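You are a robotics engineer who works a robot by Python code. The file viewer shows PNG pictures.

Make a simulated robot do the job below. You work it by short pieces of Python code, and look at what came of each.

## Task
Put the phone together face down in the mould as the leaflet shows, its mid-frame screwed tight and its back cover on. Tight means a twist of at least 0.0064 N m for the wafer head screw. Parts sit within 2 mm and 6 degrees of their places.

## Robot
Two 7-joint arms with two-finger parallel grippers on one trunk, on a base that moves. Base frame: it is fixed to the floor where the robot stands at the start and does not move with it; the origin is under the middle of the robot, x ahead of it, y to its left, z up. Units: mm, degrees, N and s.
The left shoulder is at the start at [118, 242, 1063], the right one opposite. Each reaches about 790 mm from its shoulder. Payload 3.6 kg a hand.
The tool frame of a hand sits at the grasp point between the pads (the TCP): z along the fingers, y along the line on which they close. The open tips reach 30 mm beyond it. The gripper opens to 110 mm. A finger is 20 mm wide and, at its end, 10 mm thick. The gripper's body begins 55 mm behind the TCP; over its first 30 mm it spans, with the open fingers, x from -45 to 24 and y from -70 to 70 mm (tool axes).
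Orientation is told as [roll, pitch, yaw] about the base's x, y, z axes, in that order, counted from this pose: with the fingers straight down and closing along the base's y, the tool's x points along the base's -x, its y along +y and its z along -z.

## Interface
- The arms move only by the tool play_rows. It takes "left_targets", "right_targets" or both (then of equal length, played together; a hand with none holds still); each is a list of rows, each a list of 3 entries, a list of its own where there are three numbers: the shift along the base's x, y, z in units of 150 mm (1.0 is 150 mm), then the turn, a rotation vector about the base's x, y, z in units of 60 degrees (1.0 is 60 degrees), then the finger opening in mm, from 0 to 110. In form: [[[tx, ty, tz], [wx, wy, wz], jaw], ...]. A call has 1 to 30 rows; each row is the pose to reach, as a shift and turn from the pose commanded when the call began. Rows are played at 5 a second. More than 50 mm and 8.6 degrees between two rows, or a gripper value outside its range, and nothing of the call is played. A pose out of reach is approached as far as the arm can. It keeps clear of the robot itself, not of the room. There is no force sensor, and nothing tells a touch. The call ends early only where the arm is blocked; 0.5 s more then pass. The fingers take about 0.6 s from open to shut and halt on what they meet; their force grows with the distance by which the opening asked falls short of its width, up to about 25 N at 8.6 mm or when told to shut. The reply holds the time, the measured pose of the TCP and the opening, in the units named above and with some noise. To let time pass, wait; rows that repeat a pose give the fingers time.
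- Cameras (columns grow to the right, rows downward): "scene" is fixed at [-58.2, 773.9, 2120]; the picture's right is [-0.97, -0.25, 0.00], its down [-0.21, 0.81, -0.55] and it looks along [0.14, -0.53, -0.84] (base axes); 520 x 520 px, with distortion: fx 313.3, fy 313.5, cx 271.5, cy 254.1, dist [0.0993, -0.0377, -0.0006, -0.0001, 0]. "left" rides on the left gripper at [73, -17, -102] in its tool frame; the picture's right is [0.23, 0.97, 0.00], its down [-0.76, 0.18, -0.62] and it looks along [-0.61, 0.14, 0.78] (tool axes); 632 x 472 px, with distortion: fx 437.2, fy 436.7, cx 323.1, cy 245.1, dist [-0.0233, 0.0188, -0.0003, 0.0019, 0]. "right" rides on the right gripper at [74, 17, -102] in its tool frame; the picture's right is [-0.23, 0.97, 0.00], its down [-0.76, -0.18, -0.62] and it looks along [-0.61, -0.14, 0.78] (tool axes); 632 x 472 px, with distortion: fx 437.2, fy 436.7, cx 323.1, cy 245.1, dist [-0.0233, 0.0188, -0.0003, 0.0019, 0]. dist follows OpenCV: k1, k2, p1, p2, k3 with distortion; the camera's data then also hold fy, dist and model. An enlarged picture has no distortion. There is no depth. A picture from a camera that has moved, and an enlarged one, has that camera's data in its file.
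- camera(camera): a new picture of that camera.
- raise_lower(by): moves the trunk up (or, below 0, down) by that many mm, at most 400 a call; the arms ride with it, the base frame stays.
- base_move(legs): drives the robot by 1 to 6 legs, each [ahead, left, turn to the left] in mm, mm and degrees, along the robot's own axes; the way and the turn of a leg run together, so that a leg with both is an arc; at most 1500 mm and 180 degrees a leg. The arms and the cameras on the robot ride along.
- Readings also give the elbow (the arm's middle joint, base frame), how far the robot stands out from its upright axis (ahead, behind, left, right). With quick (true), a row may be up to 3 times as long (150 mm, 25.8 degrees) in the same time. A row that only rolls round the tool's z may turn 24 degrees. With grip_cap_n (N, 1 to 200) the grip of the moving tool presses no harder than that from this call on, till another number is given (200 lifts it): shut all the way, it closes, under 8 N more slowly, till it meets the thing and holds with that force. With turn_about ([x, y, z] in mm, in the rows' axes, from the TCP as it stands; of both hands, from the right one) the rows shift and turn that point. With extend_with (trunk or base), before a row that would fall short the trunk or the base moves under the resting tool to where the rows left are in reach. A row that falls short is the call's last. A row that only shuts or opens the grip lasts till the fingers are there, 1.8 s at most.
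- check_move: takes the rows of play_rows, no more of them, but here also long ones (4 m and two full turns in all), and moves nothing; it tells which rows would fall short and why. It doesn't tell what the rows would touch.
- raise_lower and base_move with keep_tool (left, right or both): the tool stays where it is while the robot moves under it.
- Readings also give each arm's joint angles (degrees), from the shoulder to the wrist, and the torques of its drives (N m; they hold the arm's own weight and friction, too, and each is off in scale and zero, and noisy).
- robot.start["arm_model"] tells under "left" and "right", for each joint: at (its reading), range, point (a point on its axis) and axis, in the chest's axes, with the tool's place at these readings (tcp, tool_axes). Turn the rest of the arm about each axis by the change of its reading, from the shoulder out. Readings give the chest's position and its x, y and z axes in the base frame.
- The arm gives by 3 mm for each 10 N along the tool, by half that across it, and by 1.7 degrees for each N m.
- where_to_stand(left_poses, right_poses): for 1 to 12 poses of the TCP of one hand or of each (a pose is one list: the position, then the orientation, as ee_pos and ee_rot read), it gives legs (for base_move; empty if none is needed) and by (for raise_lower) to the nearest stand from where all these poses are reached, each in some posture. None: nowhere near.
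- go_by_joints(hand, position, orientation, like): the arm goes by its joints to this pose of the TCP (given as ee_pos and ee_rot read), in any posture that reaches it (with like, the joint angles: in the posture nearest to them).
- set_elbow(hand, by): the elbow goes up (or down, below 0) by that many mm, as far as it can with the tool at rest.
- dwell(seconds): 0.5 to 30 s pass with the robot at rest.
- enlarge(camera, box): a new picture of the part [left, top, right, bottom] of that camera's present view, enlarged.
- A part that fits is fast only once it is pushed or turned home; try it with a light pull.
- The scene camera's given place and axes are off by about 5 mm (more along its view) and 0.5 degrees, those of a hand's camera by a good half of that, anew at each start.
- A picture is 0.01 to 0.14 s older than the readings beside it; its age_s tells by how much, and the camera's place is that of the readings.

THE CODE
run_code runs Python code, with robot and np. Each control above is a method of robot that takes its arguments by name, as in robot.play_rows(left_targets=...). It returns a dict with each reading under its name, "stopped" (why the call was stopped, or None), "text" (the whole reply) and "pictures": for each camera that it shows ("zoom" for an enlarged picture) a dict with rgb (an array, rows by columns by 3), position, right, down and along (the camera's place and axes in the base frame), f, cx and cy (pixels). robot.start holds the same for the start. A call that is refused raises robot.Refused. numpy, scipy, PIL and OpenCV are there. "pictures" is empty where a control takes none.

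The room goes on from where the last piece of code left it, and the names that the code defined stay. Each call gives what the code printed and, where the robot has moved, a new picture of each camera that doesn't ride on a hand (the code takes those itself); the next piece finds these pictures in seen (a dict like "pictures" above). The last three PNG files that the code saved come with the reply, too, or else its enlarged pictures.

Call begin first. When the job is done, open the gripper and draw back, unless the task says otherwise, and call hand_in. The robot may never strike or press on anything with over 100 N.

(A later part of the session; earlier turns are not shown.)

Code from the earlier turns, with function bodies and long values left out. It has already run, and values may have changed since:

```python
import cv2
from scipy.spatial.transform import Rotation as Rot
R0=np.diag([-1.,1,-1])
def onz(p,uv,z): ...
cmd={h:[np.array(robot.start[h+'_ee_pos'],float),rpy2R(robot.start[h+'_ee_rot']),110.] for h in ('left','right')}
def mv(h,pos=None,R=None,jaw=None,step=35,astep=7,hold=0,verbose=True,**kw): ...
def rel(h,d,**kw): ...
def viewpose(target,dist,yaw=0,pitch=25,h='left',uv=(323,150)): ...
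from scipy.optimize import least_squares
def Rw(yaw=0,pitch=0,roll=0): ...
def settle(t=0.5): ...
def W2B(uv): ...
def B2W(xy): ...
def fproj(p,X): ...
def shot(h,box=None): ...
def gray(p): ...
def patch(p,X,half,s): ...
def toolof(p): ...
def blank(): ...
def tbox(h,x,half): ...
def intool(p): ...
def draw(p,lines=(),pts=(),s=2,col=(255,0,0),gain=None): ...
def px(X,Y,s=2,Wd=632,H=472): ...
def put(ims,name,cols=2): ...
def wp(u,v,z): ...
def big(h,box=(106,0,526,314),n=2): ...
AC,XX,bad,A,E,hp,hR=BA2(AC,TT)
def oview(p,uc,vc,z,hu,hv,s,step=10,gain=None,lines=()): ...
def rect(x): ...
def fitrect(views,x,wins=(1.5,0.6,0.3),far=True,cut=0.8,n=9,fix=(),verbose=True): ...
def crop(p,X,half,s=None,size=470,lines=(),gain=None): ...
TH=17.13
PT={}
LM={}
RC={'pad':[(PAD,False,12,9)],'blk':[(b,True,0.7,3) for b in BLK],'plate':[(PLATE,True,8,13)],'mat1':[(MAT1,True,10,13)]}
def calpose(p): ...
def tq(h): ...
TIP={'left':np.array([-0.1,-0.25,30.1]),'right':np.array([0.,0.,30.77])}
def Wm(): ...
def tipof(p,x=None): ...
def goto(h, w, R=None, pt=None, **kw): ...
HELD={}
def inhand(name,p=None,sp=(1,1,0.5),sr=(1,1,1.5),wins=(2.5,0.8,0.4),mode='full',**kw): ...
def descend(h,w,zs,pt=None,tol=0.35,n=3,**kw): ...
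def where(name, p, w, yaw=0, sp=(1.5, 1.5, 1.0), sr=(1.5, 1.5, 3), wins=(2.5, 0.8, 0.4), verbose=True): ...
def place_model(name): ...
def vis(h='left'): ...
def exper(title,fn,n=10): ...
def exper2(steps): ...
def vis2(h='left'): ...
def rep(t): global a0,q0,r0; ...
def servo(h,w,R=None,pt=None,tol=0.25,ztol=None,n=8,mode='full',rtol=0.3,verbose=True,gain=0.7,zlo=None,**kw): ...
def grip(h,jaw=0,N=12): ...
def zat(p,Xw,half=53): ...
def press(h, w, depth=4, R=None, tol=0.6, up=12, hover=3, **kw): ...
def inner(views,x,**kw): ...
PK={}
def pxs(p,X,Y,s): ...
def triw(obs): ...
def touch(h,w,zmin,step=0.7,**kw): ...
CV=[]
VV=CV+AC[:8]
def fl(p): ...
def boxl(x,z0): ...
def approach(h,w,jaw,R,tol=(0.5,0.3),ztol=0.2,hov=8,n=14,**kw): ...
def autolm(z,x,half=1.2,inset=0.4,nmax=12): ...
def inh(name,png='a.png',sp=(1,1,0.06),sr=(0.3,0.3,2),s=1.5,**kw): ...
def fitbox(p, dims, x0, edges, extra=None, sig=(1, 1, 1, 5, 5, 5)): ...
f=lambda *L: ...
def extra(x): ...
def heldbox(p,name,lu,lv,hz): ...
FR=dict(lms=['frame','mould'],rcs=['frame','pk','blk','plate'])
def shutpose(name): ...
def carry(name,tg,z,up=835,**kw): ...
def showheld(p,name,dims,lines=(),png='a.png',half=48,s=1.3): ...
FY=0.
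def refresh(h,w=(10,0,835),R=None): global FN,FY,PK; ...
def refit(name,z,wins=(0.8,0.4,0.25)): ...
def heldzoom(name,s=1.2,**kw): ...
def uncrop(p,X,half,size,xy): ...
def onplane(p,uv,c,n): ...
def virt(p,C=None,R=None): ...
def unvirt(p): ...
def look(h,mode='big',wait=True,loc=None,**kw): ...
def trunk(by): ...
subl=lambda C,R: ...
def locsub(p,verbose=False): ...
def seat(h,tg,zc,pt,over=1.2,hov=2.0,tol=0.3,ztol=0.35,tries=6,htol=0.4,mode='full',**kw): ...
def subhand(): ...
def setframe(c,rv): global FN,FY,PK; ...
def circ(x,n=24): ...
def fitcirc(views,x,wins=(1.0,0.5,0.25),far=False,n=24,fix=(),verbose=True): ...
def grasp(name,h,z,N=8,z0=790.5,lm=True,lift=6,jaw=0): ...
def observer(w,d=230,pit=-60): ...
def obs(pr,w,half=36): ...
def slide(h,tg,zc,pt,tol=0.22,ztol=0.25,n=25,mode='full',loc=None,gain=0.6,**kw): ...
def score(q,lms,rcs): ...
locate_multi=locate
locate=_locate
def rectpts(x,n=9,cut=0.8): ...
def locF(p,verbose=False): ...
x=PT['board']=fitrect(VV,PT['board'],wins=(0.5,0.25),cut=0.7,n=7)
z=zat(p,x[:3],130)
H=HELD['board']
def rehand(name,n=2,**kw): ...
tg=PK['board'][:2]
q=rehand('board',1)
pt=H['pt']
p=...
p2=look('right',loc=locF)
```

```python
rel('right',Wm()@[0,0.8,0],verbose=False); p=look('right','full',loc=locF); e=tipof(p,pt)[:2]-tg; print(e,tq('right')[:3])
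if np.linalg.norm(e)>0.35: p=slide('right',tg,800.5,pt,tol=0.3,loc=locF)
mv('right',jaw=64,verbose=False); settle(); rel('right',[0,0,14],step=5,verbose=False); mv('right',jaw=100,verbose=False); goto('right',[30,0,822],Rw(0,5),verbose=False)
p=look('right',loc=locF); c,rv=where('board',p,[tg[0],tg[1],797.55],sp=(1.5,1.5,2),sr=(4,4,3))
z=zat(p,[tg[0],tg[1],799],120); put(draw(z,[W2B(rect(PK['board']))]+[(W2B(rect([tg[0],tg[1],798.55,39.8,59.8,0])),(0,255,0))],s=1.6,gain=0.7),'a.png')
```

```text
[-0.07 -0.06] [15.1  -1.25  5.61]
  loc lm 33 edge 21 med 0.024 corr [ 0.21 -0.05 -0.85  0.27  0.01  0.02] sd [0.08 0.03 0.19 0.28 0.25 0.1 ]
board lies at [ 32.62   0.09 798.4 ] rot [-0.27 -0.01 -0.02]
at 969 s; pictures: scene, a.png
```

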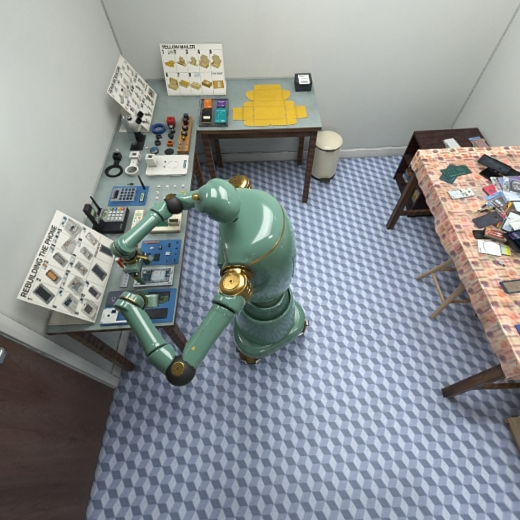

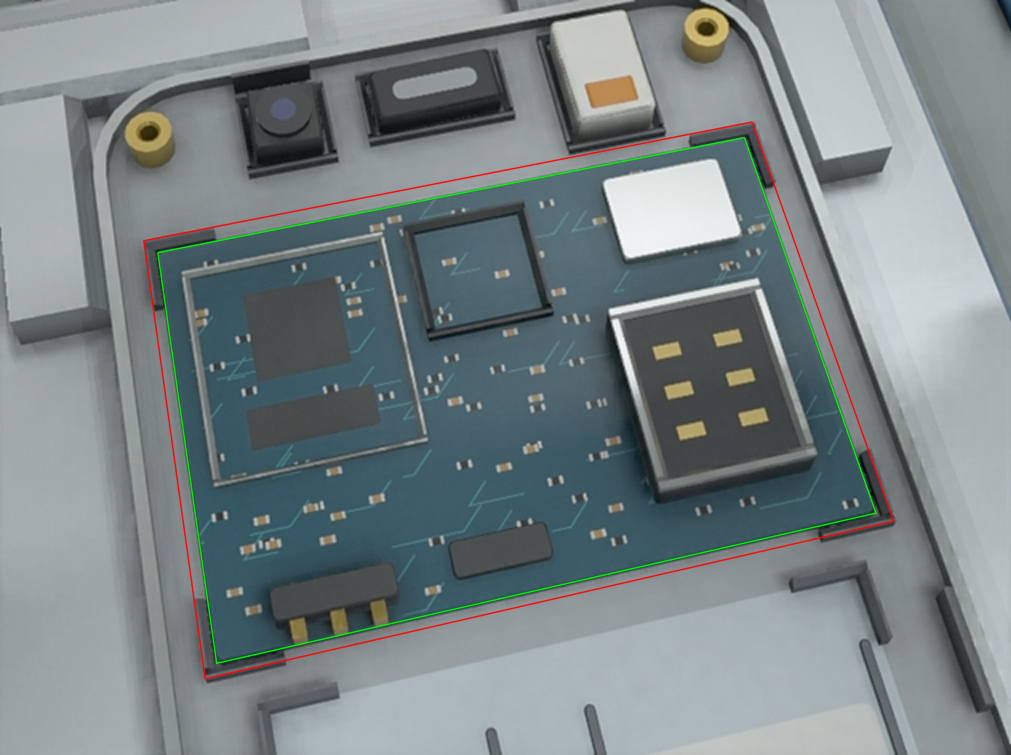

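```python
HELD['frame']['RC']=[r for r in HELD['frame']['RC'] if r[0][4]==-1]; place_model('frame')
mv('right',jaw=0,verbose=False,grip_cap_n=12); goto('right',[33,0,815],Rw(0),verbose=False)
p=press('right',[33,0,801.5],depth=3.5,loc=locF)
BV=[]
for (tg_,d,yaw,pit) in [((28,0,797),175,0,15),((28,0,797),185,70,-12),((28,0,797),180,10,-15)]:
    P,R=viewpose(wp(*tg_),d,TH+yaw,pit,'right'); P[2]=max(P[2],850); print(B2W(P))
    mv('right',P,R,jaw=110,verbose=False); p=look('right',loc=lambda p:locF(p,True)); BV.append(p); where('board',p,[tg[0],tg[1],797.55],sp=(1.5,1.5,2),sr=(4,4,3),verbose=False)
put([crop(p,[33,0,799],40,size=900,gain=0.75) for p in BV[1:]],'a.png')
```

```text
servo right it 2 at [ 33.39  -0.28 804.11] err [ 0.39 -0.28 -0.39] rot err [0. 0. 0.] sd [0.03 0.03 0.07] OK
pressed at [ 33.44  -0.39 799.83] dtorque [-1.55 -0.02 -0.78]
[ 39.47   0.39 850.63]
  loc lm 5 edge 59 med 0.015 corr [ 0.33  0.75  0.78  0.02  0.01 -0.01] sd [0.2  0.2  0.1  0.06 0.06 0.03]
  loc lm 26 edge 16 med 0.012 corr [-0.42  0.04  0.01  0.    0.    0.11] sd [0.02 0.03 0.07 0.04 0.04 0.03]
board lies at [ 32.61  -0.   798.62] rot [-0.18 -0.28  0.07]
[ 19.79 -18.54 857.85]
  loc lm 1 edge 46 med 0.053 corr [ 0.83  1.37 -0.48 -0.01 -0.07  0.04] sd [0.24 0.2  0.19 0.06 0.06 0.05]
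  loc lm 1 edge 9 med 0.107 corr [ 0.05 -0.27 -0.05 -0.    0.    0.04] sd [0.13 0.18 0.16 0.04 0.04 0.11]
board lies at [ 34.3   -0.39 796.35] rot [-0.12 -0.19 -0.02]
[  8.02  -2.63 852.94]
  loc lm 11 edge 49 med 0.019 corr [-0.12  0.72  1.25  0.01  0.03  0.06] sd [0.14 0.14 0.13 0.03 0.05 0.03]
  loc lm 25 edge 16 med 0.013 corr [-0.41  0.02 -0.1  -0.    0.01  0.12] sd [0.06 0.02 0.09 0.04 0.03 0.03]
board lies at [ 32.13  -0.13 798.34] rot [0.04 0.25 0.16]
at 987 s; pictures: scene, a.png
```

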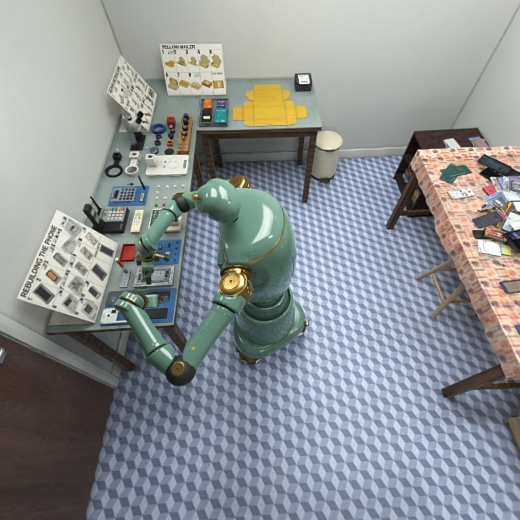

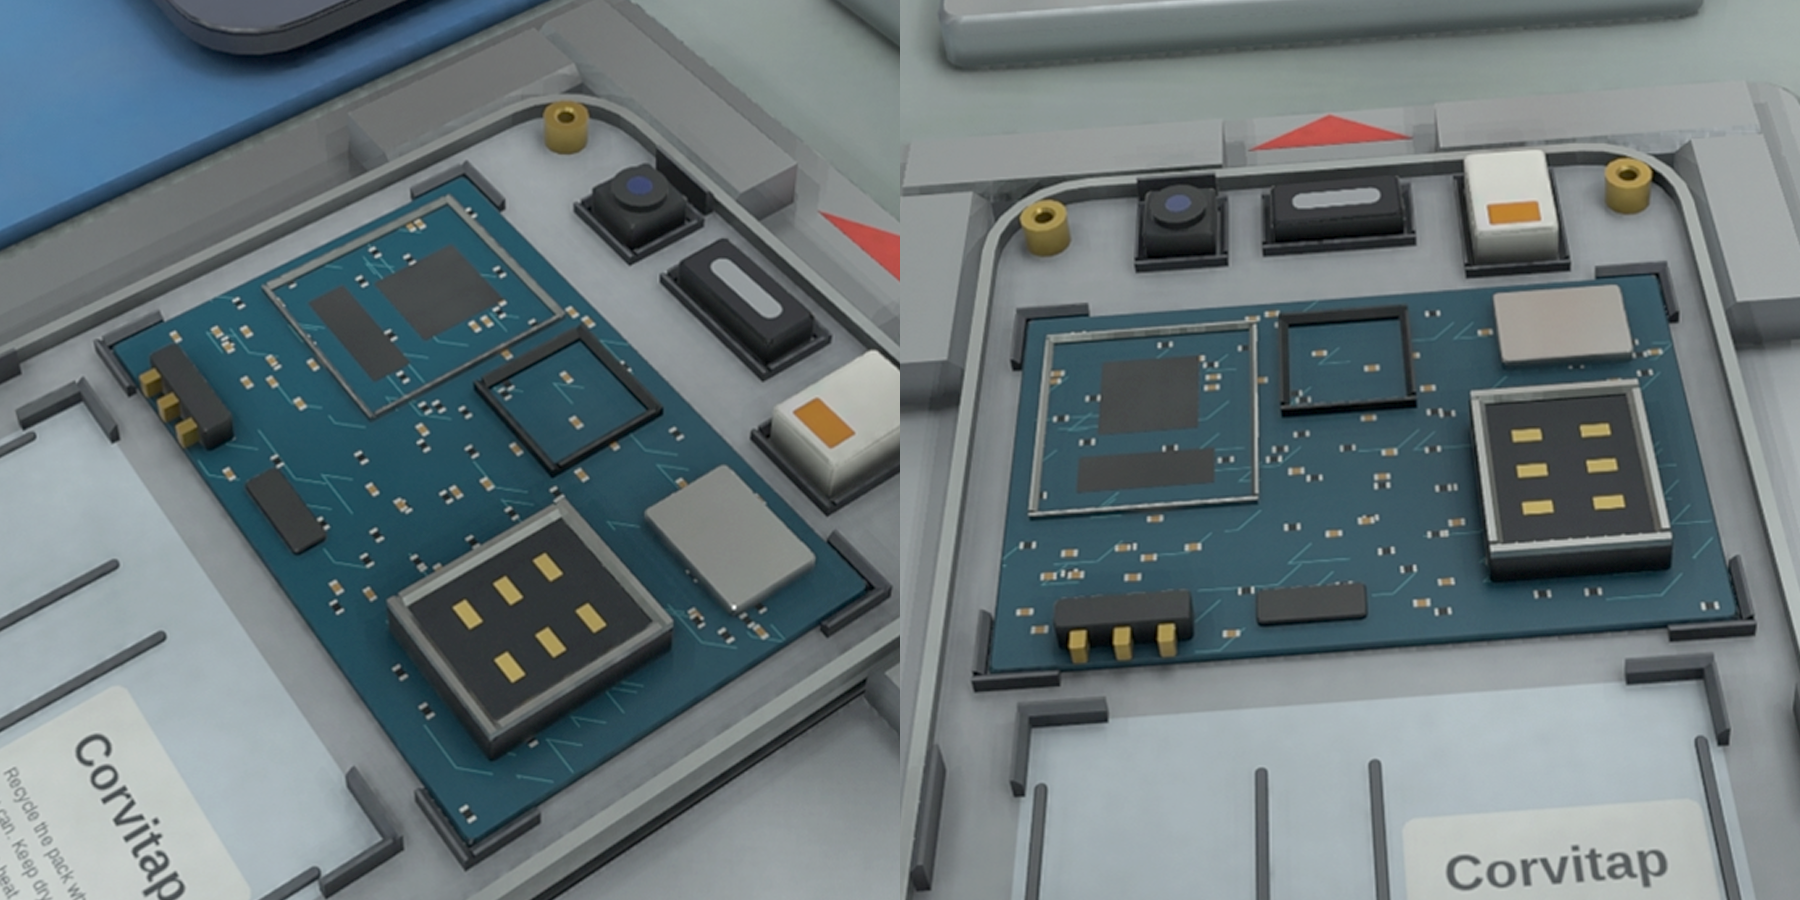

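```python
def zsweep(views,u,v,z0,half=3,rng=2.0):
    zs_=np.arange(z0-rng,z0+rng,0.05); sc=[]
    for z in zs_:
        a=[patch(p,wp(u,v,z),half,10)[0] for p in views]; sc.append(cv2.matchTemplate(a[0],a[1],cv2.TM_CCOEFF_NORMED)[0,0])
    return round(float(zs_[np.argmax(sc)]),2),round(float(max(sc)),2)
BV[1]=locate_multi(BV[1],None,None,sp=2.5); BV[1]=locate(BV[1],['frame'],['frame'],prior=BV[1],sp=1,verbose=True)
print([zsweep([BV[0],BV[2]],u,v,798.6) for u,v in ((22,22),(22,5),(33,0),(17,-20),(49,-10))], 'label',[zsweep([BV[0],BV[2]],u,v,797.6) for u,v in ((-7,-12),(-13,-12))])
x=PT['board']; print('old place',[zsweep([CV[4],AC[0]],u-32.6+x[0],v+x[1],791.5) for u,v in ((22,22),(22,5),(33,0),(17,-20),(49,-10))])
put(oview(BV[0],32.6,0,798.55,24,34,18,step=5,gain=0.75),'a.png')
```

```text
loc lm 48 edge 60 med 0.048 corr [-0.81  1.11  1.51 -0.06 -0.09 -0.01] sd [0.12 0.08 0.1  0.02 0.04 0.02]
  scores [np.int64(131), np.int64(37), np.int64(40), 0, np.int64(25)]
  loc lm 38 edge 16 med 0.017 corr [ 0.17  0.2  -0.41  0.01  0.01  0.1 ] sd [0.16 0.13 0.14 0.05 0.05 0.03]
[(798.55, 0.97), (798.6, 0.96), (798.6, 0.98), (798.9, -0.06), (798.6, 0.86)] label [(797.5, 0.99), (797.5, 0.98)]
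old place [(791.55, 0.99), (791.55, 0.97), (791.55, 0.98), (790.3, -0.02), (791.45, 0.96)]
at 987 s; pictures: a.png
```

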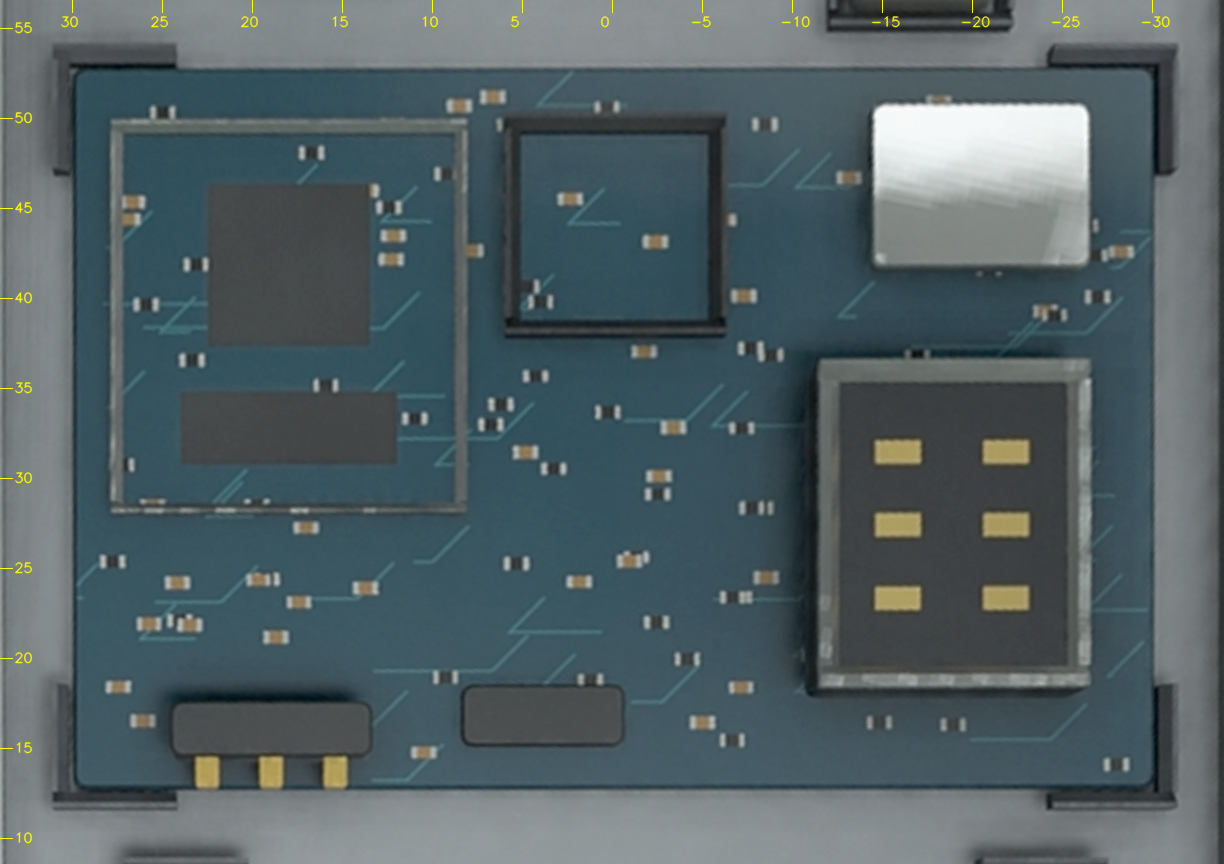

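```python
x=PT['board']; ob=lambda u,v,z:[u-32.7+x[0],v+0.05+x[1],z-798.58+791.54]
SK={}
for nm,a in dict(shield=(39.0,17.95,799.3,21.7,19.7),rcam=(43.8,-0.2,799.9,12.1,12.1),sim=(27.3,-18.4,802.6,17.8,14.8),con=(16.6,3.85,799.5,3.3,8.9),can=(46,-20.2,799.9,9,11.8),bcon=(16,18.9,801,2.9,11)).items():
    print(nm,end=' '); r=fitrect(VV,ob(*a[:3])+list(a[3:])+[0],wins=(0.6,0.35,0.2),cut=0.7,n=7,fix=(5,)); SK[nm]=np.r_[r[:3]-x[:3],r[3:]]
print('sim floor',zsweep([CV[4],AC[0]],*ob(27.3,-18.4,0)[:2],794.7,half=4))
for k,v in SK.items(): print(k,v)
L_=[rect(np.r_[v[:3]+x[:3],v[3:]]) for v in SK.values()]
put([crop(p,x[:3],36,size=800,gain=0.7,lines=L_) for p in (AC[2],CV[4])],'a.png')
```

```text
shield [ 12.95 -93.15 792.26  21.79  19.78   0.  ] n [42 34 35 39] med 0.020
rcam [  17.95 -111.11  792.93   11.58   11.51    0.  ] n [34 19 27 38] med 0.029
sim [   0.91 -129.16  795.38   17.71   14.69    0.  ] n [42 35 21 56] med 0.012
con [  -9.09 -107.14  792.04    3.56    9.14    0.  ] n [45 38 49 25] med 0.020
can [  19.95 -131.2   792.86    8.84   11.85    0.  ] n [49 21 14 49] med 0.024
bcon [-10.04 -92.12 794.24   3.09  11.1    0.  ] n [36 41 46 42] med 0.039
sim floor (794.6, 0.99)
shield [ 6.05 17.98  0.72 21.79 19.78  0.  ]
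rcam [11.05  0.02  1.39 11.58 11.51  0.  ]
sim [ -5.99 -18.02   3.85  17.71  14.69   0.  ]
con [-15.99   4.     0.5    3.56   9.14   0.  ]
can [ 13.05 -20.07   1.32   8.84  11.85   0.  ]
bcon [-16.95  19.02   2.7    3.09  11.1    0.  ]
at 987 s; pictures: a.png
```

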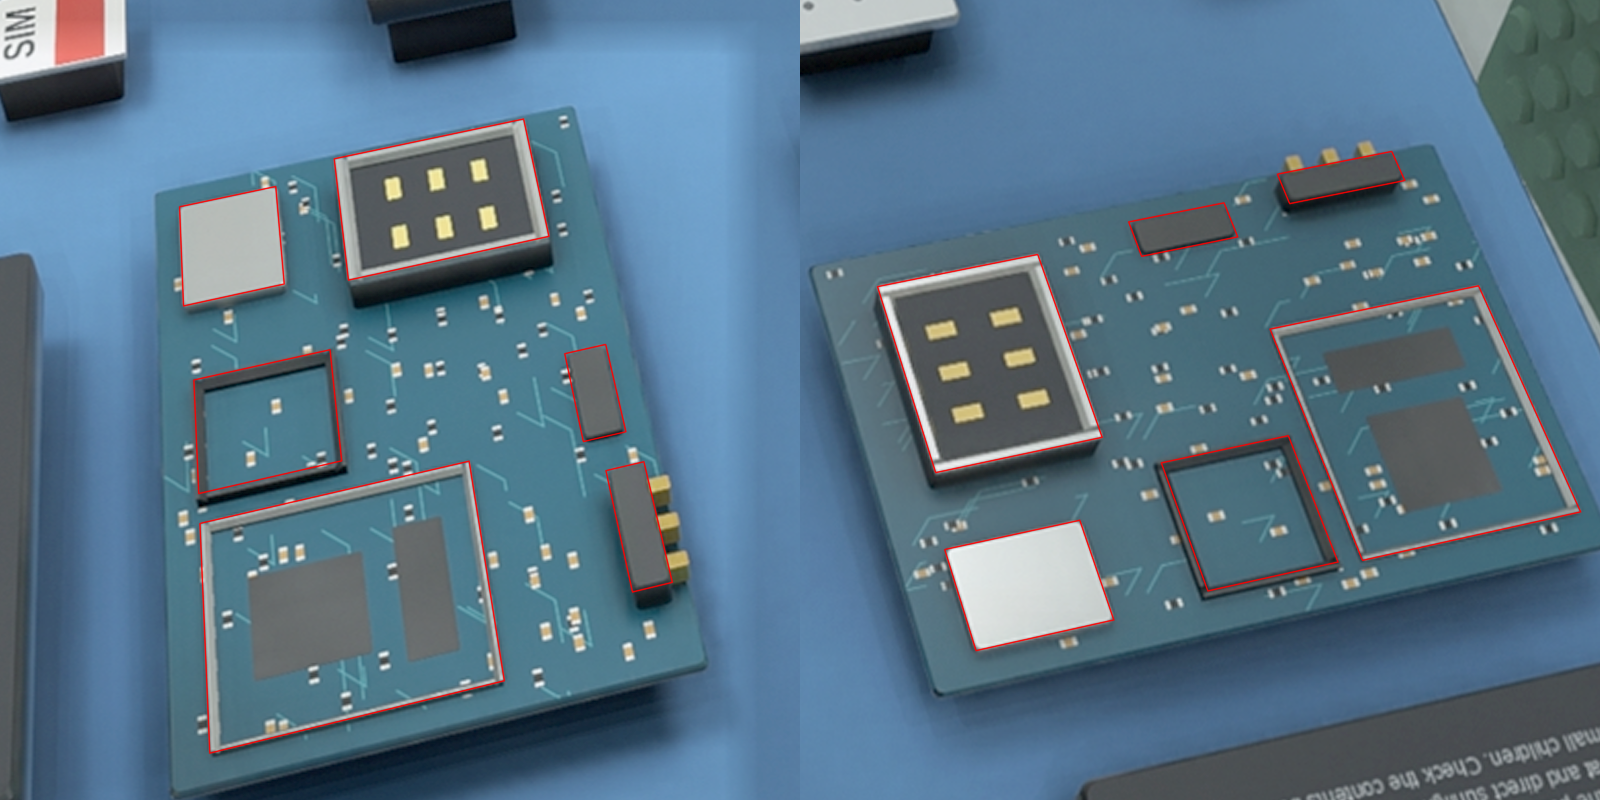

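```python
HB=HELD['board']; HB['RC']=[]
HB['LM']=[l for l in HB['LM'] if abs(B2W(l['X'])[2]-791.54)<0.15]; print(len(HB['LM']))
res=[where('board',p,[32.7,0,797.54],sp=(1,1,0.01),sr=(.02,.02,1),wins=(1,0.4),verbose=False) for p in (BV[0],BV[2])]
BC=np.r_[np.mean([r[0][:2] for r in res],0),797.54]; BY=np.mean([r[1][2] for r in res]); RzB=Rot.from_euler('z',BY,degrees=True).as_matrix()
HB['now']=(W2B(BC),RzB); place_model('board'); LM['mb']=LM.pop('board'); RC.pop('board')
SKW={k:np.r_[BC+[0,0,1.04]+RzB@v[:3],v[3:5],BY] for k,v in SK.items()}; print(SKW)
def locB(p,verbose=False):
    q=locate(p,['mould','batt','cover','frame'],['blk','plate','mat1','batt','frame'],verbose=verbose,sp=1.5)
    if not q['ok']: q=calpose(p); q['sd']=np.ones(3)
    q2=locate(p,['mb'],[],prior=q,centre=BC,sp=np.array([.6,.6,max(0.08,q['sd'][2])]),sr=np.array([.04,.04,.3]),wins=(1.0,0.4),verbose=verbose,minn=3)
    return q2 if q2['ok'] else q
x=PT['sim']; goto('right',[0,-100,850],Rw(0),jaw=16,verbose=False)
p=approach('right',[x[0],x[1],789.8],16,Rw(0),tol=(0.8,0.3),ztol=0.25,n=25)
z=zat(p,x[:3],60); put(draw(z,boxl(x,790.5)+[(l,(255,255,0)) for l in fl(p)],s=1.1,gain=0.9),'a.png')
```

```text
32
board lies at [ 32.83  -0.09 797.54] rot [-0.  -0.   0.1]
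board lies at [ 32.87  -0.08 797.54] rot [-0.   -0.    0.12]
{'shield': array([ 38.86,  17.91, 799.3 ,  21.79,  19.78,   0.11]), 'rcam': array([ 43.89,  -0.04, 799.97,  11.58,  11.51,   0.11]), 'sim': array([ 26.89, -18.12, 802.43,  17.71,  14.69,   0.11]), 'con': array([ 16.85,   3.88, 799.08,   3.56,   9.14,   0.11]), 'can': array([ 45.93, -20.13, 799.9 ,   8.84,  11.85,   0.11]), 'bcon': array([ 15.86,  18.9 , 801.28,   3.09,  11.1 ,   0.11])}
servo right it 2 at [  36.44 -167.28  796.87] err [-0.5  -0.01 -0.93] rot err [-0.1  -0.08  0.03] sd [0.12 0.12 0.09] OK
servo right it 3 at [  36.24 -167.18  789.99] err [-0.7   0.09  0.19] rot err [-0.09 -0.    0.02] sd [0.11 0.12 0.09] OK
at 997 s; pictures: scene, a.png
```

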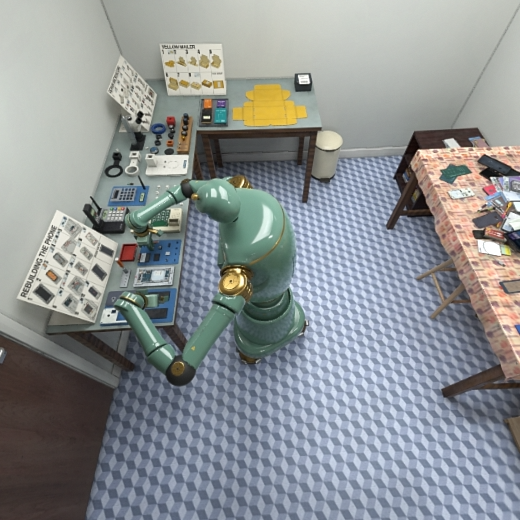

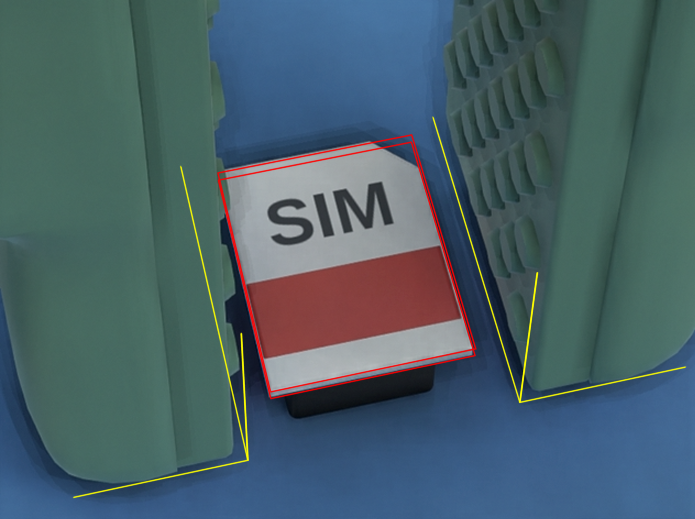

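```python
p=servo('right',[x[0],x[1],789.6],None,tol=(0.9,0.3),ztol=0.25,n=20)
z=zat(p,x[:3],60)
p=grasp('sim','right',z,jaw=10.8,N=8); H=HELD['sim']; shutpose('sim'); print(len(H['LM']))
q=rehand('sim',3); put([H['im0'],draw(q,boxl(x,790.5)+[(l,(255,255,0)) for l in fl(q)],pts=[l['X'] for l in H['LM']],s=1.2,gain=0.9)],'a.png')
```

```text
servo right it 2 at [  36.55 -167.03  789.48] err [-0.39  0.24 -0.12] rot err [0. 0. 0.] sd [0.11 0.11 0.09] OK
gap 12.4
tips when shut [  36.69 -167.25  789.43] part [  36.94 -167.26  791.33]
sim [-0.26 -0.01 -1.07]
7
sim in tool [ 0.38  0.   -1.7 ] tilt [-2.95  2.1  -1.44]
sim in tool [ 0.67  0.07 -2.19] tilt [-2.74  2.05 -1.28]
  loc lm 7 edge 9 med 0.019 corr [ 0.12 -0.05 -0.23 -0.01 -0.05  0.08] sd [0.72 0.29 1.34 2.46 1.66 1.04]
sim in tool [ 0.8   0.1  -2.42] tilt [-2.75  2.   -1.2 ]
at 1002 s; pictures: scene, a.png
```

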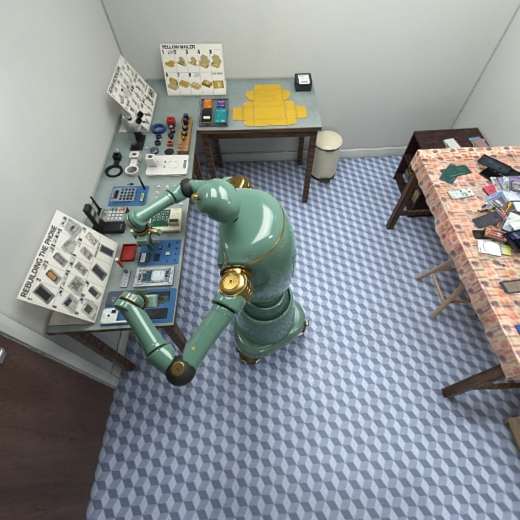

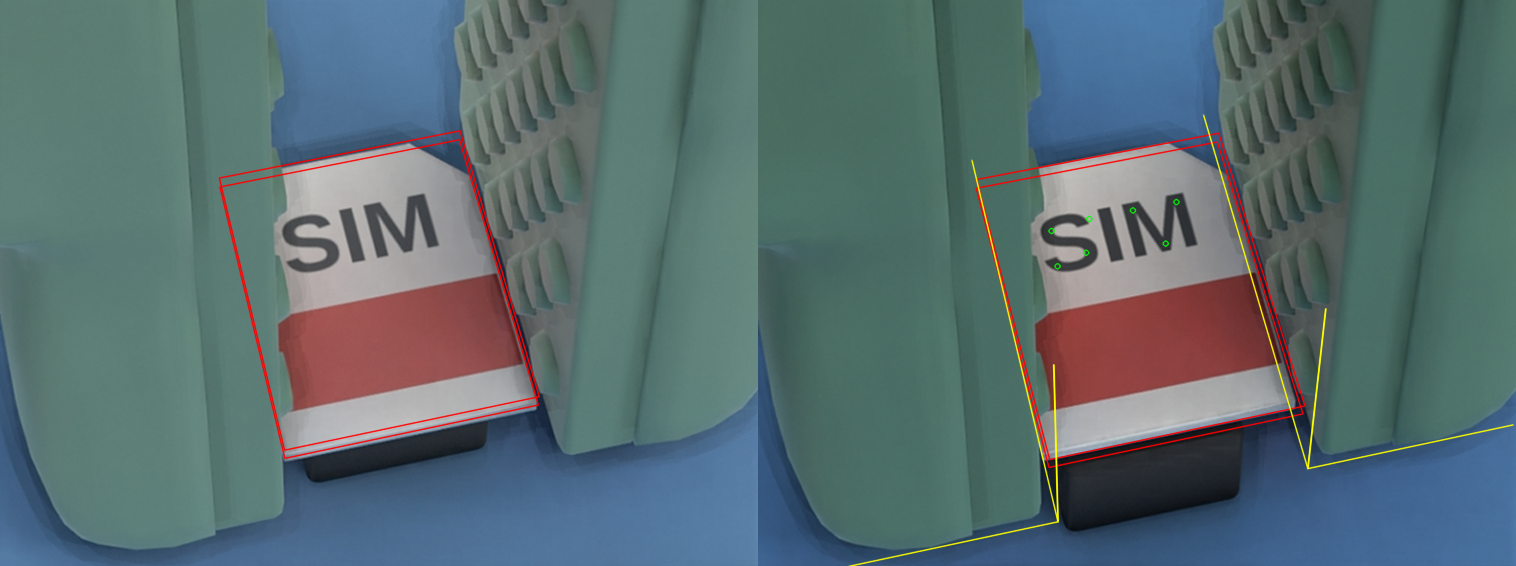

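```python
H['pg']=p; q=inhand('sim',mode=H['box'],sp=(1,1,0.02),sr=(1,1,1),wins=(1,0.5,0.3)); pt=H['pt']; tg=SKW['sim'][:2]
def place(name,tg,zc,loc,tol=0.2,hov=1.7,over=0.5,**kw):
    H=HELD[name]; h=H['h']; pt=H['pt']
    for k in range(3):
        p=seat(h,tg,zc,pt,hov=hov,over=over,tol=tol,tries=3,loc=loc,**kw)
        if p['done']: break
        t0=tq(h); c0=cmd[h][0].copy(); p=slide(h,tg,zc,pt,tol=tol,loc=loc,n=8,ztol=kw.get('ztol',0.35))
        if p['done']:
            d=cmd[h][0]-c0; d[2]=0
            if np.linalg.norm(d)>0.9:
                rel(h,-0.5*d,verbose=False); p=look(h,'full',loc=loc); e=tipof(p,pt)-np.r_[tg[:2],zc]; print('after easing',e)
                p['done']=np.hypot(*(e[:2]/np.broadcast_to(tol,2)))<1.4 and e[2]<0.4
            if p['done']: break
        if k<2: rel(h,[0,0,hov+over],verbose=False)
    return p
p=carry('sim',tg,807,loc=locB); p=place('sim',tg,803.5,locB)
showheld(p,'sim',(15,12,0.8),[rect(SKW['sim'])],half=60,s=1.4)
```

```text
loc lm 7 edge 9 med 0.034 corr [ 0.21  0.04 -0.    0.04  0.48 -0.06] sd [0.05 0.05 0.02 0.91 0.87 0.63]
sim in tool [-0.04 -0.05 -1.07] tilt [-0.01  0.55 -0.01]
servo right it 8 at [ 26.65 -18.52 806.16] err [-0.24 -0.4  -0.84] rot err [0.05 0.07 0.22] sd [0.07 0.03 0.09] not within tol
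 try 0 hover err [0.13 0.26 1.82] down err [-0.08  0.55  0.23] tips z 802.66 [14.99 -1.8   5.71] 
 try 1 hover err [-0.1  -0.37  1.96] down err [ 0.29 -0.18  0.09] tips z 802.52 [13.91 -1.19  5.04] 
 try 2 hover err [0.34 0.12 2.01] down err [-0.09  0.18  0.15] tips z 802.58 [14.65 -1.41  5.48] OK
at 1032 s; pictures: scene, a.png
```

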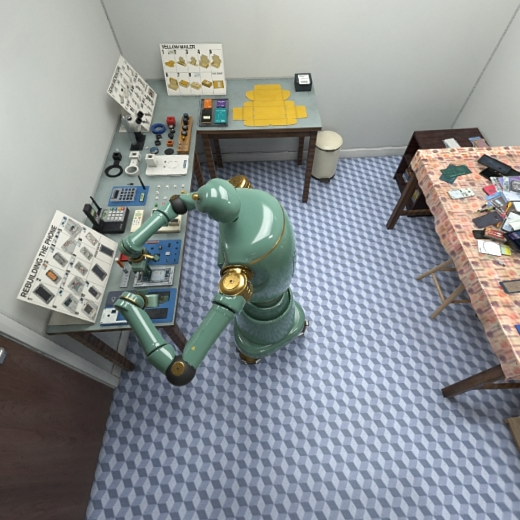

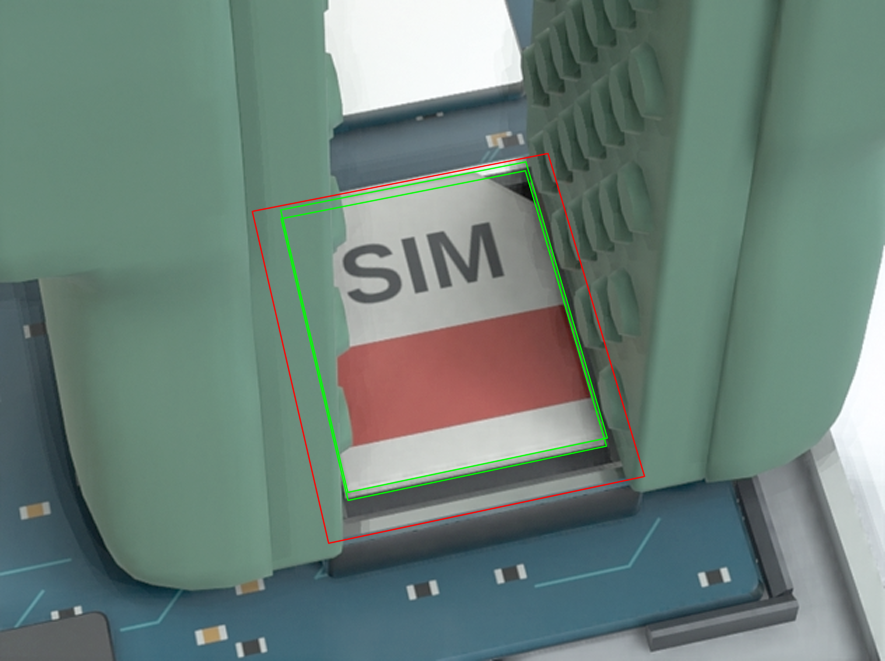

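```python
def release(h,jaw,w,R=None,loc=None,up=14):
    mv(h,jaw=jaw,verbose=False); settle(); rel(h,[0,0,up],step=5,verbose=False); mv(h,jaw=80,verbose=False); goto(h,w,Rw(0,5) if R is None else R,verbose=False); return look(h,loc=loc)
p=release('right',15,[27,-10,824],loc=locB)
z=zat(p,[tg[0],tg[1],802],55); put(draw(z,[W2B(rect(SKW['sim']))]+[(W2B(rect([tg[0],tg[1],802.45,15,12,0])),(0,255,0))],s=1.4,gain=0.9),'a.png')
```

```text
at 1037 s; pictures: scene, a.png
```

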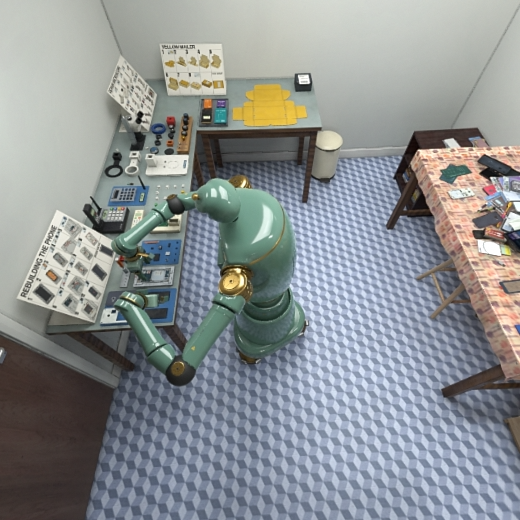

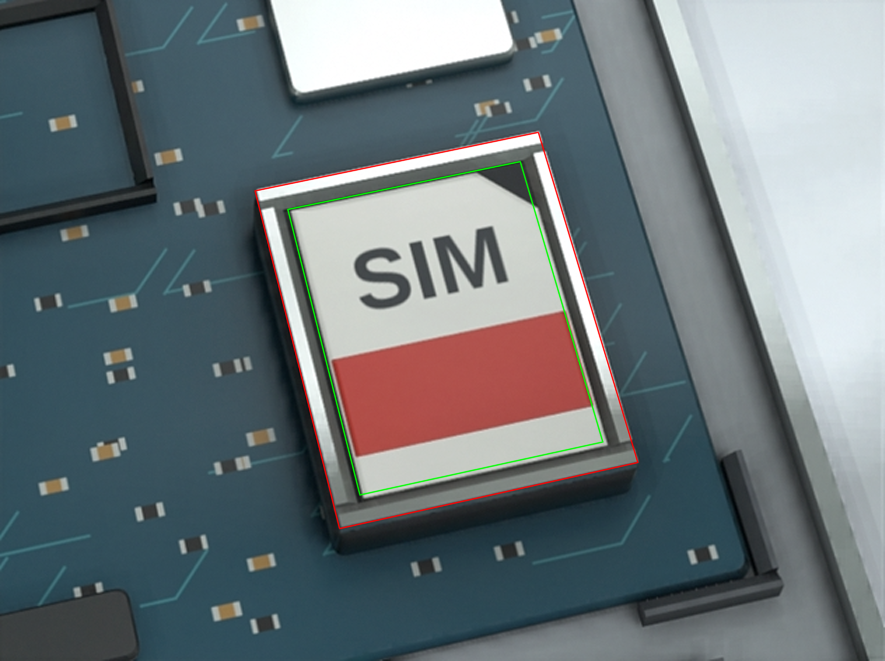

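```python
x=PT['shield']; goto('right',[0,-100,850],Rw(0),jaw=22,verbose=False)
p=approach('right',[x[0]-11.0,x[1],790.0],22,Rw(0),tol=(0.6,0.3),ztol=0.25,n=25)
z=zat(p,x[:3],60); im0=draw(z,boxl(x,790.5)+[(l,(255,255,0)) for l in fl(p)],s=1.2,gain=0.9)
if p['done']:
    p=grasp('shield','right',z,jaw=16.3,N=8); H=HELD['shield']; shutpose('shield'); print(len(H['LM']))
    q=inhand('shield',mode=H['box'],sp=(1,1,0.02),sr=(1,1,1),wins=(1.5,0.5,0.3))
    put([im0,draw(q,boxl(x,790.5)+[(l,(255,255,0)) for l in fl(q)],pts=[l['X'] for l in H['LM']],s=1.2,gain=0.9)],'a.png')
else: put(im0,'a.png')
```

```text
servo right it 2 at [ -56.65 -129.63  796.79] err [-0.53 -0.49 -1.21] rot err [ 0.19 -0.04  0.16] sd [0.15 0.15 0.1 ] OK
servo right it 8 at [ -56.54 -129.28  789.98] err [-0.42 -0.14 -0.02] rot err [-0.1   0.01 -0.18] sd [0.14 0.15 0.11] OK
gap 17.8
tips when shut [ -56.68 -130.13  789.86] part [ -45.13 -129.14  792.05]
shield [-11.54   1.02  -0.65]
9
  loc lm 4 edge 9 med 0.038 corr [-0.32  1.25 -0.   -0.32  0.08  1.13] sd [0.06 0.05 0.02 0.9  0.64 0.47]
shield in tool [-11.84  -0.24  -0.64] tilt [-0.45  0.12  0.98]
at 1055 s; pictures: scene, a.png
```

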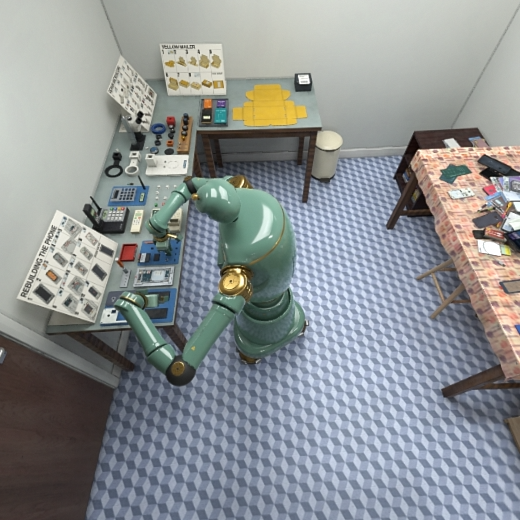

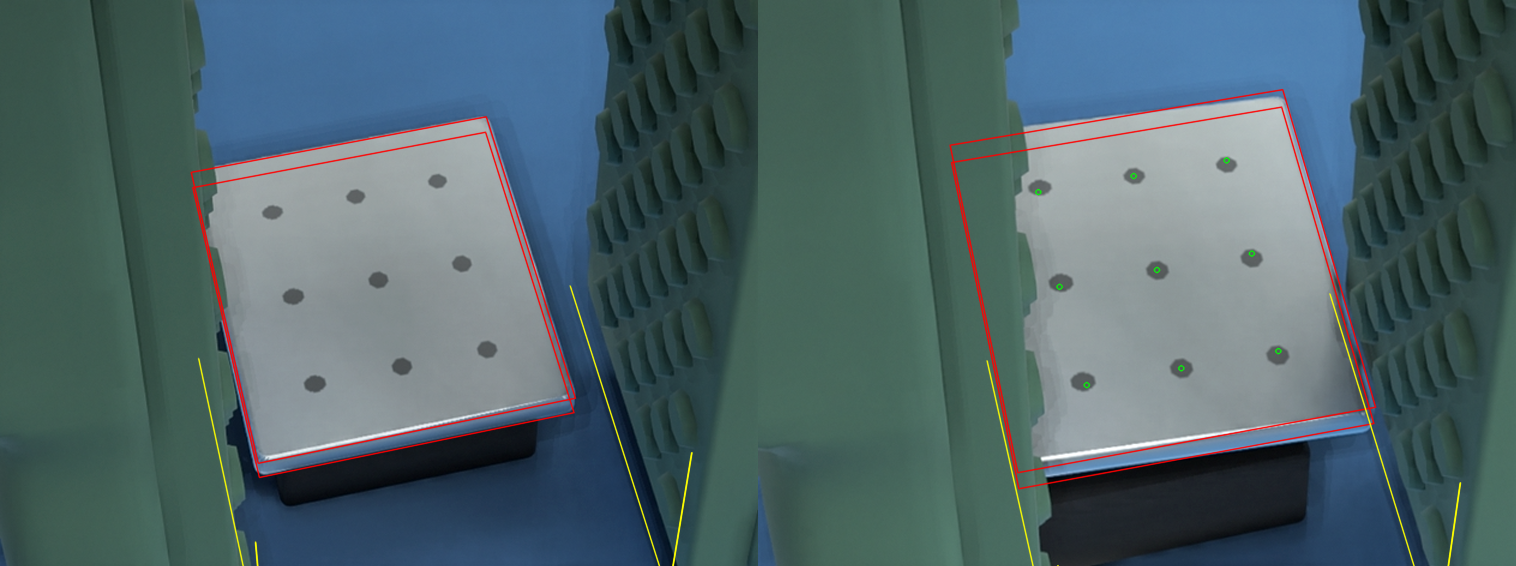

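```python
def blobs(p,ptsd,s,r=9):
    g=gray(p); out=[]
    for X,Y in ptsd:
        u,v=px(X,Y,s); u0,v0=int(round(u)),int(round(v)); a=g[v0-r-4:v0+r+5,u0-r-4:u0+r+5]; w=np.clip(np.median(a)-a-12,0,None); yy,xx=np.mgrid[-r-4:r+5,-r-4:r+5]
        out.append((u0+(w*xx).sum()/w.sum(),v0+(w*yy).sum()/w.sum()))
    return out
d0=blobs(z,[(355,196),(437,181),(378,280),(461,263),(401,366),(487,349),(314,383),(293,296),(272,212)],1.2)
d1=blobs(q,[(1133-758,176),(1226-758,164),(1157-758,270),(1251-758,258),(1181-758,368),(1277-758,355),(1082-758,381),(1060-758,282),(1039-758,187)],1.2)
Pm=np.array([B2W(onz(z,uv,x[2])) for uv in d0])-[x[0],x[1],790.5]; print(Pm[:,:2].mean(0))
def fitpts(p,Pm,uvs,x0,sig,extra=None):
    h=p['hand']; pi=intool(p); x0=np.array(x0,float)
    pose=lambda x:(TIP[h]+R0@x[:3],R0@Rot.from_rotvec(x[3:],degrees=True).as_matrix())
    def res(x):
        c,R=pose(x); return np.r_[((fproj(pi,c+Pm@R.T)-np.array(uvs))/0.25).ravel(),(x-x0)/np.array(sig),extra(x) if extra else []]
    s=least_squares(res,x0); print(s.x,'rms px %.2f'%(0.25*np.sqrt((s.fun[:2*len(Pm)]**2).mean())),'sd',np.sqrt(np.diag(np.linalg.inv(s.jac.T@s.jac)))); return pose(s.x)
c,R=fitpts(q,Pm,d1,[11.5,0,1.2,6,0,0],[2,1,1,10,10,3]); blank()
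```

```text
[ 0.13 -0.06]
[11.14  0.04  1.72  4.91  0.11 -1.04] rms px 0.11 sd [0.1  0.02 0.16 0.15 0.15 0.06]
at 1055 s; pictures: z.png
```

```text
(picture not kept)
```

```python
H['pt']=c; H['Rt']=R; pt=c; tg=SKW['shield'][:2]
Rp=Rw(1.0+BY)
goto('right',[-45,-129,830],pt=pt,step=12,verbose=False); goto('right',[tg[0],tg[1],830],Rp,pt=pt,step=25,verbose=False); goto('right',[tg[0],tg[1],811],Rp,pt=pt,step=12,verbose=False)
p=servo('right',[tg[0],tg[1],805],Rp,pt=pt,tol=0.6,ztol=0.8,loc=locB)
p=place('shield',tg,801.25,locB,tol=0.2,ztol=0.7)
showheld(p,'shield',(19.9,17.9,1.5),[rect(SKW['shield'])],half=62,s=1.4)
```

```text
servo right it 2 at [ 38.43  18.25 804.67] err [-0.43  0.34 -0.33] rot err [-0.02  0.14  0.24] sd [0.07 0.07 0.09] OK
 try 0 hover err [-0.01  0.24  1.42] down err [ 0.08 -0.32  0.21] tips z 799.75 [14.29 -0.88  4.87] 
 try 1 hover err [-0.03 -0.27  1.48] down err [ 0.36 -0.12  0.23] tips z 799.75 [13.92 -1.    4.81] 
 try 2 hover err [ 0.49 -0.73  0.74] down err [ 0.25 -0.57  0.24] tips z 799.78 [14.27 -1.99  5.06] 
slide it 1 err [0.08 0.08 0.13] cmd d [-0.15  0.35  0.  ] tips z 799.67 [14.11 -2.46  5.  ] OK
at 1090 s; pictures: scene, a.png
```

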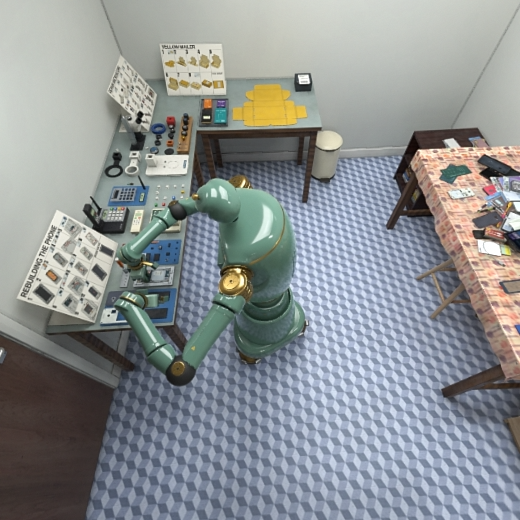

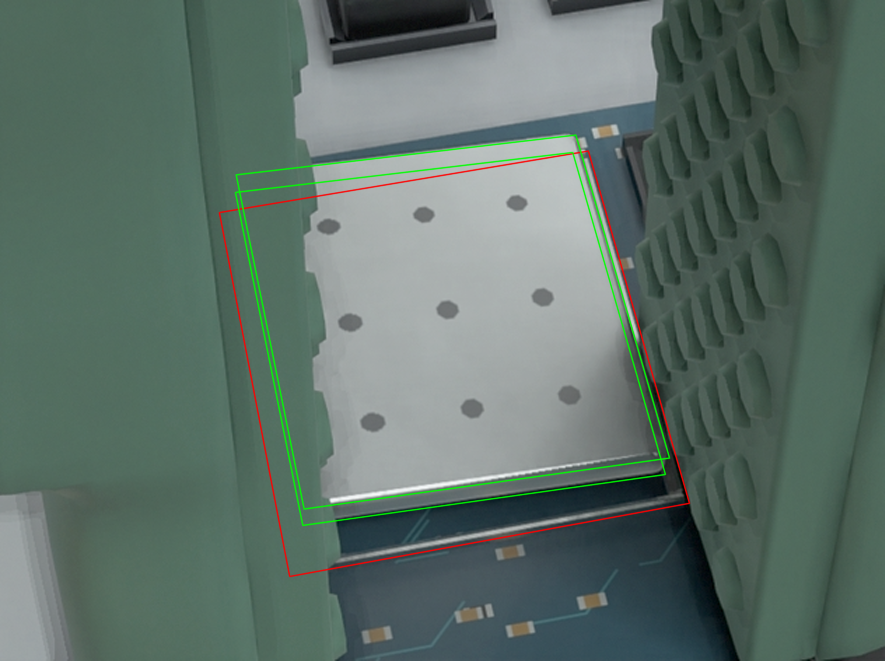

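```python
import inspect
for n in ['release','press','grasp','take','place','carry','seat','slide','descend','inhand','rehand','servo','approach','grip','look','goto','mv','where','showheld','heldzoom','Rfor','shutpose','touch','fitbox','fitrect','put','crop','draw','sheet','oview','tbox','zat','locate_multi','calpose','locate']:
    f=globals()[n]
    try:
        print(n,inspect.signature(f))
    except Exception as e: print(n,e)
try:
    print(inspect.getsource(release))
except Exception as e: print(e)
p=release('right',20.5,[35,10,824],loc=locB)
print(type(p), p.keys() if hasattr(p,'keys') else p)
print(SKW)
```

```text
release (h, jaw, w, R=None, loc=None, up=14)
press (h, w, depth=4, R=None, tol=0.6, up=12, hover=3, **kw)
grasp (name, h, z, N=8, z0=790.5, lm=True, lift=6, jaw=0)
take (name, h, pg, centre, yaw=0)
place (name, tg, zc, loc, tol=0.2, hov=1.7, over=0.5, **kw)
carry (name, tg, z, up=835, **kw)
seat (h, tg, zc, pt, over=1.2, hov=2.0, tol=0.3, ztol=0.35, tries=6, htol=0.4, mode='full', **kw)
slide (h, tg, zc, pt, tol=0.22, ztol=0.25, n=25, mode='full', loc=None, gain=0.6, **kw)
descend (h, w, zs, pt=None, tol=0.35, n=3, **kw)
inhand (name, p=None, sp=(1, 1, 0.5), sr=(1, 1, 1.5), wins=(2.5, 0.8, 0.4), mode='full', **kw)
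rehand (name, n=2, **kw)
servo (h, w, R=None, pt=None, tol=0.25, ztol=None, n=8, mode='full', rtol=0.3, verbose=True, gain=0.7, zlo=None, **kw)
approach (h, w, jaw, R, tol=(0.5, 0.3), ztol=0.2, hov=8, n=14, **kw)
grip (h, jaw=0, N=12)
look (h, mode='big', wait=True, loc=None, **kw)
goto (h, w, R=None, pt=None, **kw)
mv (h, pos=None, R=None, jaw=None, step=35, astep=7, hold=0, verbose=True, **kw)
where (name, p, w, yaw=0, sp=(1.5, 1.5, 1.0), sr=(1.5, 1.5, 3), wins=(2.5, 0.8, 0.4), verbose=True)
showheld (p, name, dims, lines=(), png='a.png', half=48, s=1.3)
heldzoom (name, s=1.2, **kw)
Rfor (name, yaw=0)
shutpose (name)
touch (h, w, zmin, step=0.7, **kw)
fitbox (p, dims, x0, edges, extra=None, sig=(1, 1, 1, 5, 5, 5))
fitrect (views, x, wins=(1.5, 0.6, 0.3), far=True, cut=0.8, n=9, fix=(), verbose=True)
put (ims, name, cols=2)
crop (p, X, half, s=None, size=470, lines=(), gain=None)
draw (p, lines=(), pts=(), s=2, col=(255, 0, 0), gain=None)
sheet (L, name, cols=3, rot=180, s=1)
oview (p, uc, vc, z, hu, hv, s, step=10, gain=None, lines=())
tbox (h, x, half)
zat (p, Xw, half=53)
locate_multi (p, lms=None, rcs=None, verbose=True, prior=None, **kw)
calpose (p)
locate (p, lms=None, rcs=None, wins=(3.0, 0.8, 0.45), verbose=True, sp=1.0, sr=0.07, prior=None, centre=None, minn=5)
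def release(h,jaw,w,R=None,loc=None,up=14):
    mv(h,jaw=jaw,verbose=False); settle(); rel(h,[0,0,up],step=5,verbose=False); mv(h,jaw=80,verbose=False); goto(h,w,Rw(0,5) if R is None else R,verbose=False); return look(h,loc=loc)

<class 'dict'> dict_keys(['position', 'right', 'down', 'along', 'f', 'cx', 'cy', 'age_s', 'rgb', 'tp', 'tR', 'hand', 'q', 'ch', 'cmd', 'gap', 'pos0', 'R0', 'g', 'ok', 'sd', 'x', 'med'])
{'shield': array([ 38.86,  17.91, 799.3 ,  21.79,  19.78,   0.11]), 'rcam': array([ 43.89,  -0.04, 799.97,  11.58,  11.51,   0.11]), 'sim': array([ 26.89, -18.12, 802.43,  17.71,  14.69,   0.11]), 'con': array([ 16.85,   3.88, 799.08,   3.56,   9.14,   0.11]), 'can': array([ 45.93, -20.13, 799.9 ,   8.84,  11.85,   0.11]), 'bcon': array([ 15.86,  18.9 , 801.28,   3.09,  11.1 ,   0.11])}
at 1094 s; pictures: scene, 2979_zoom.png, 2980_zoom.png, 2981_zoom.png
```

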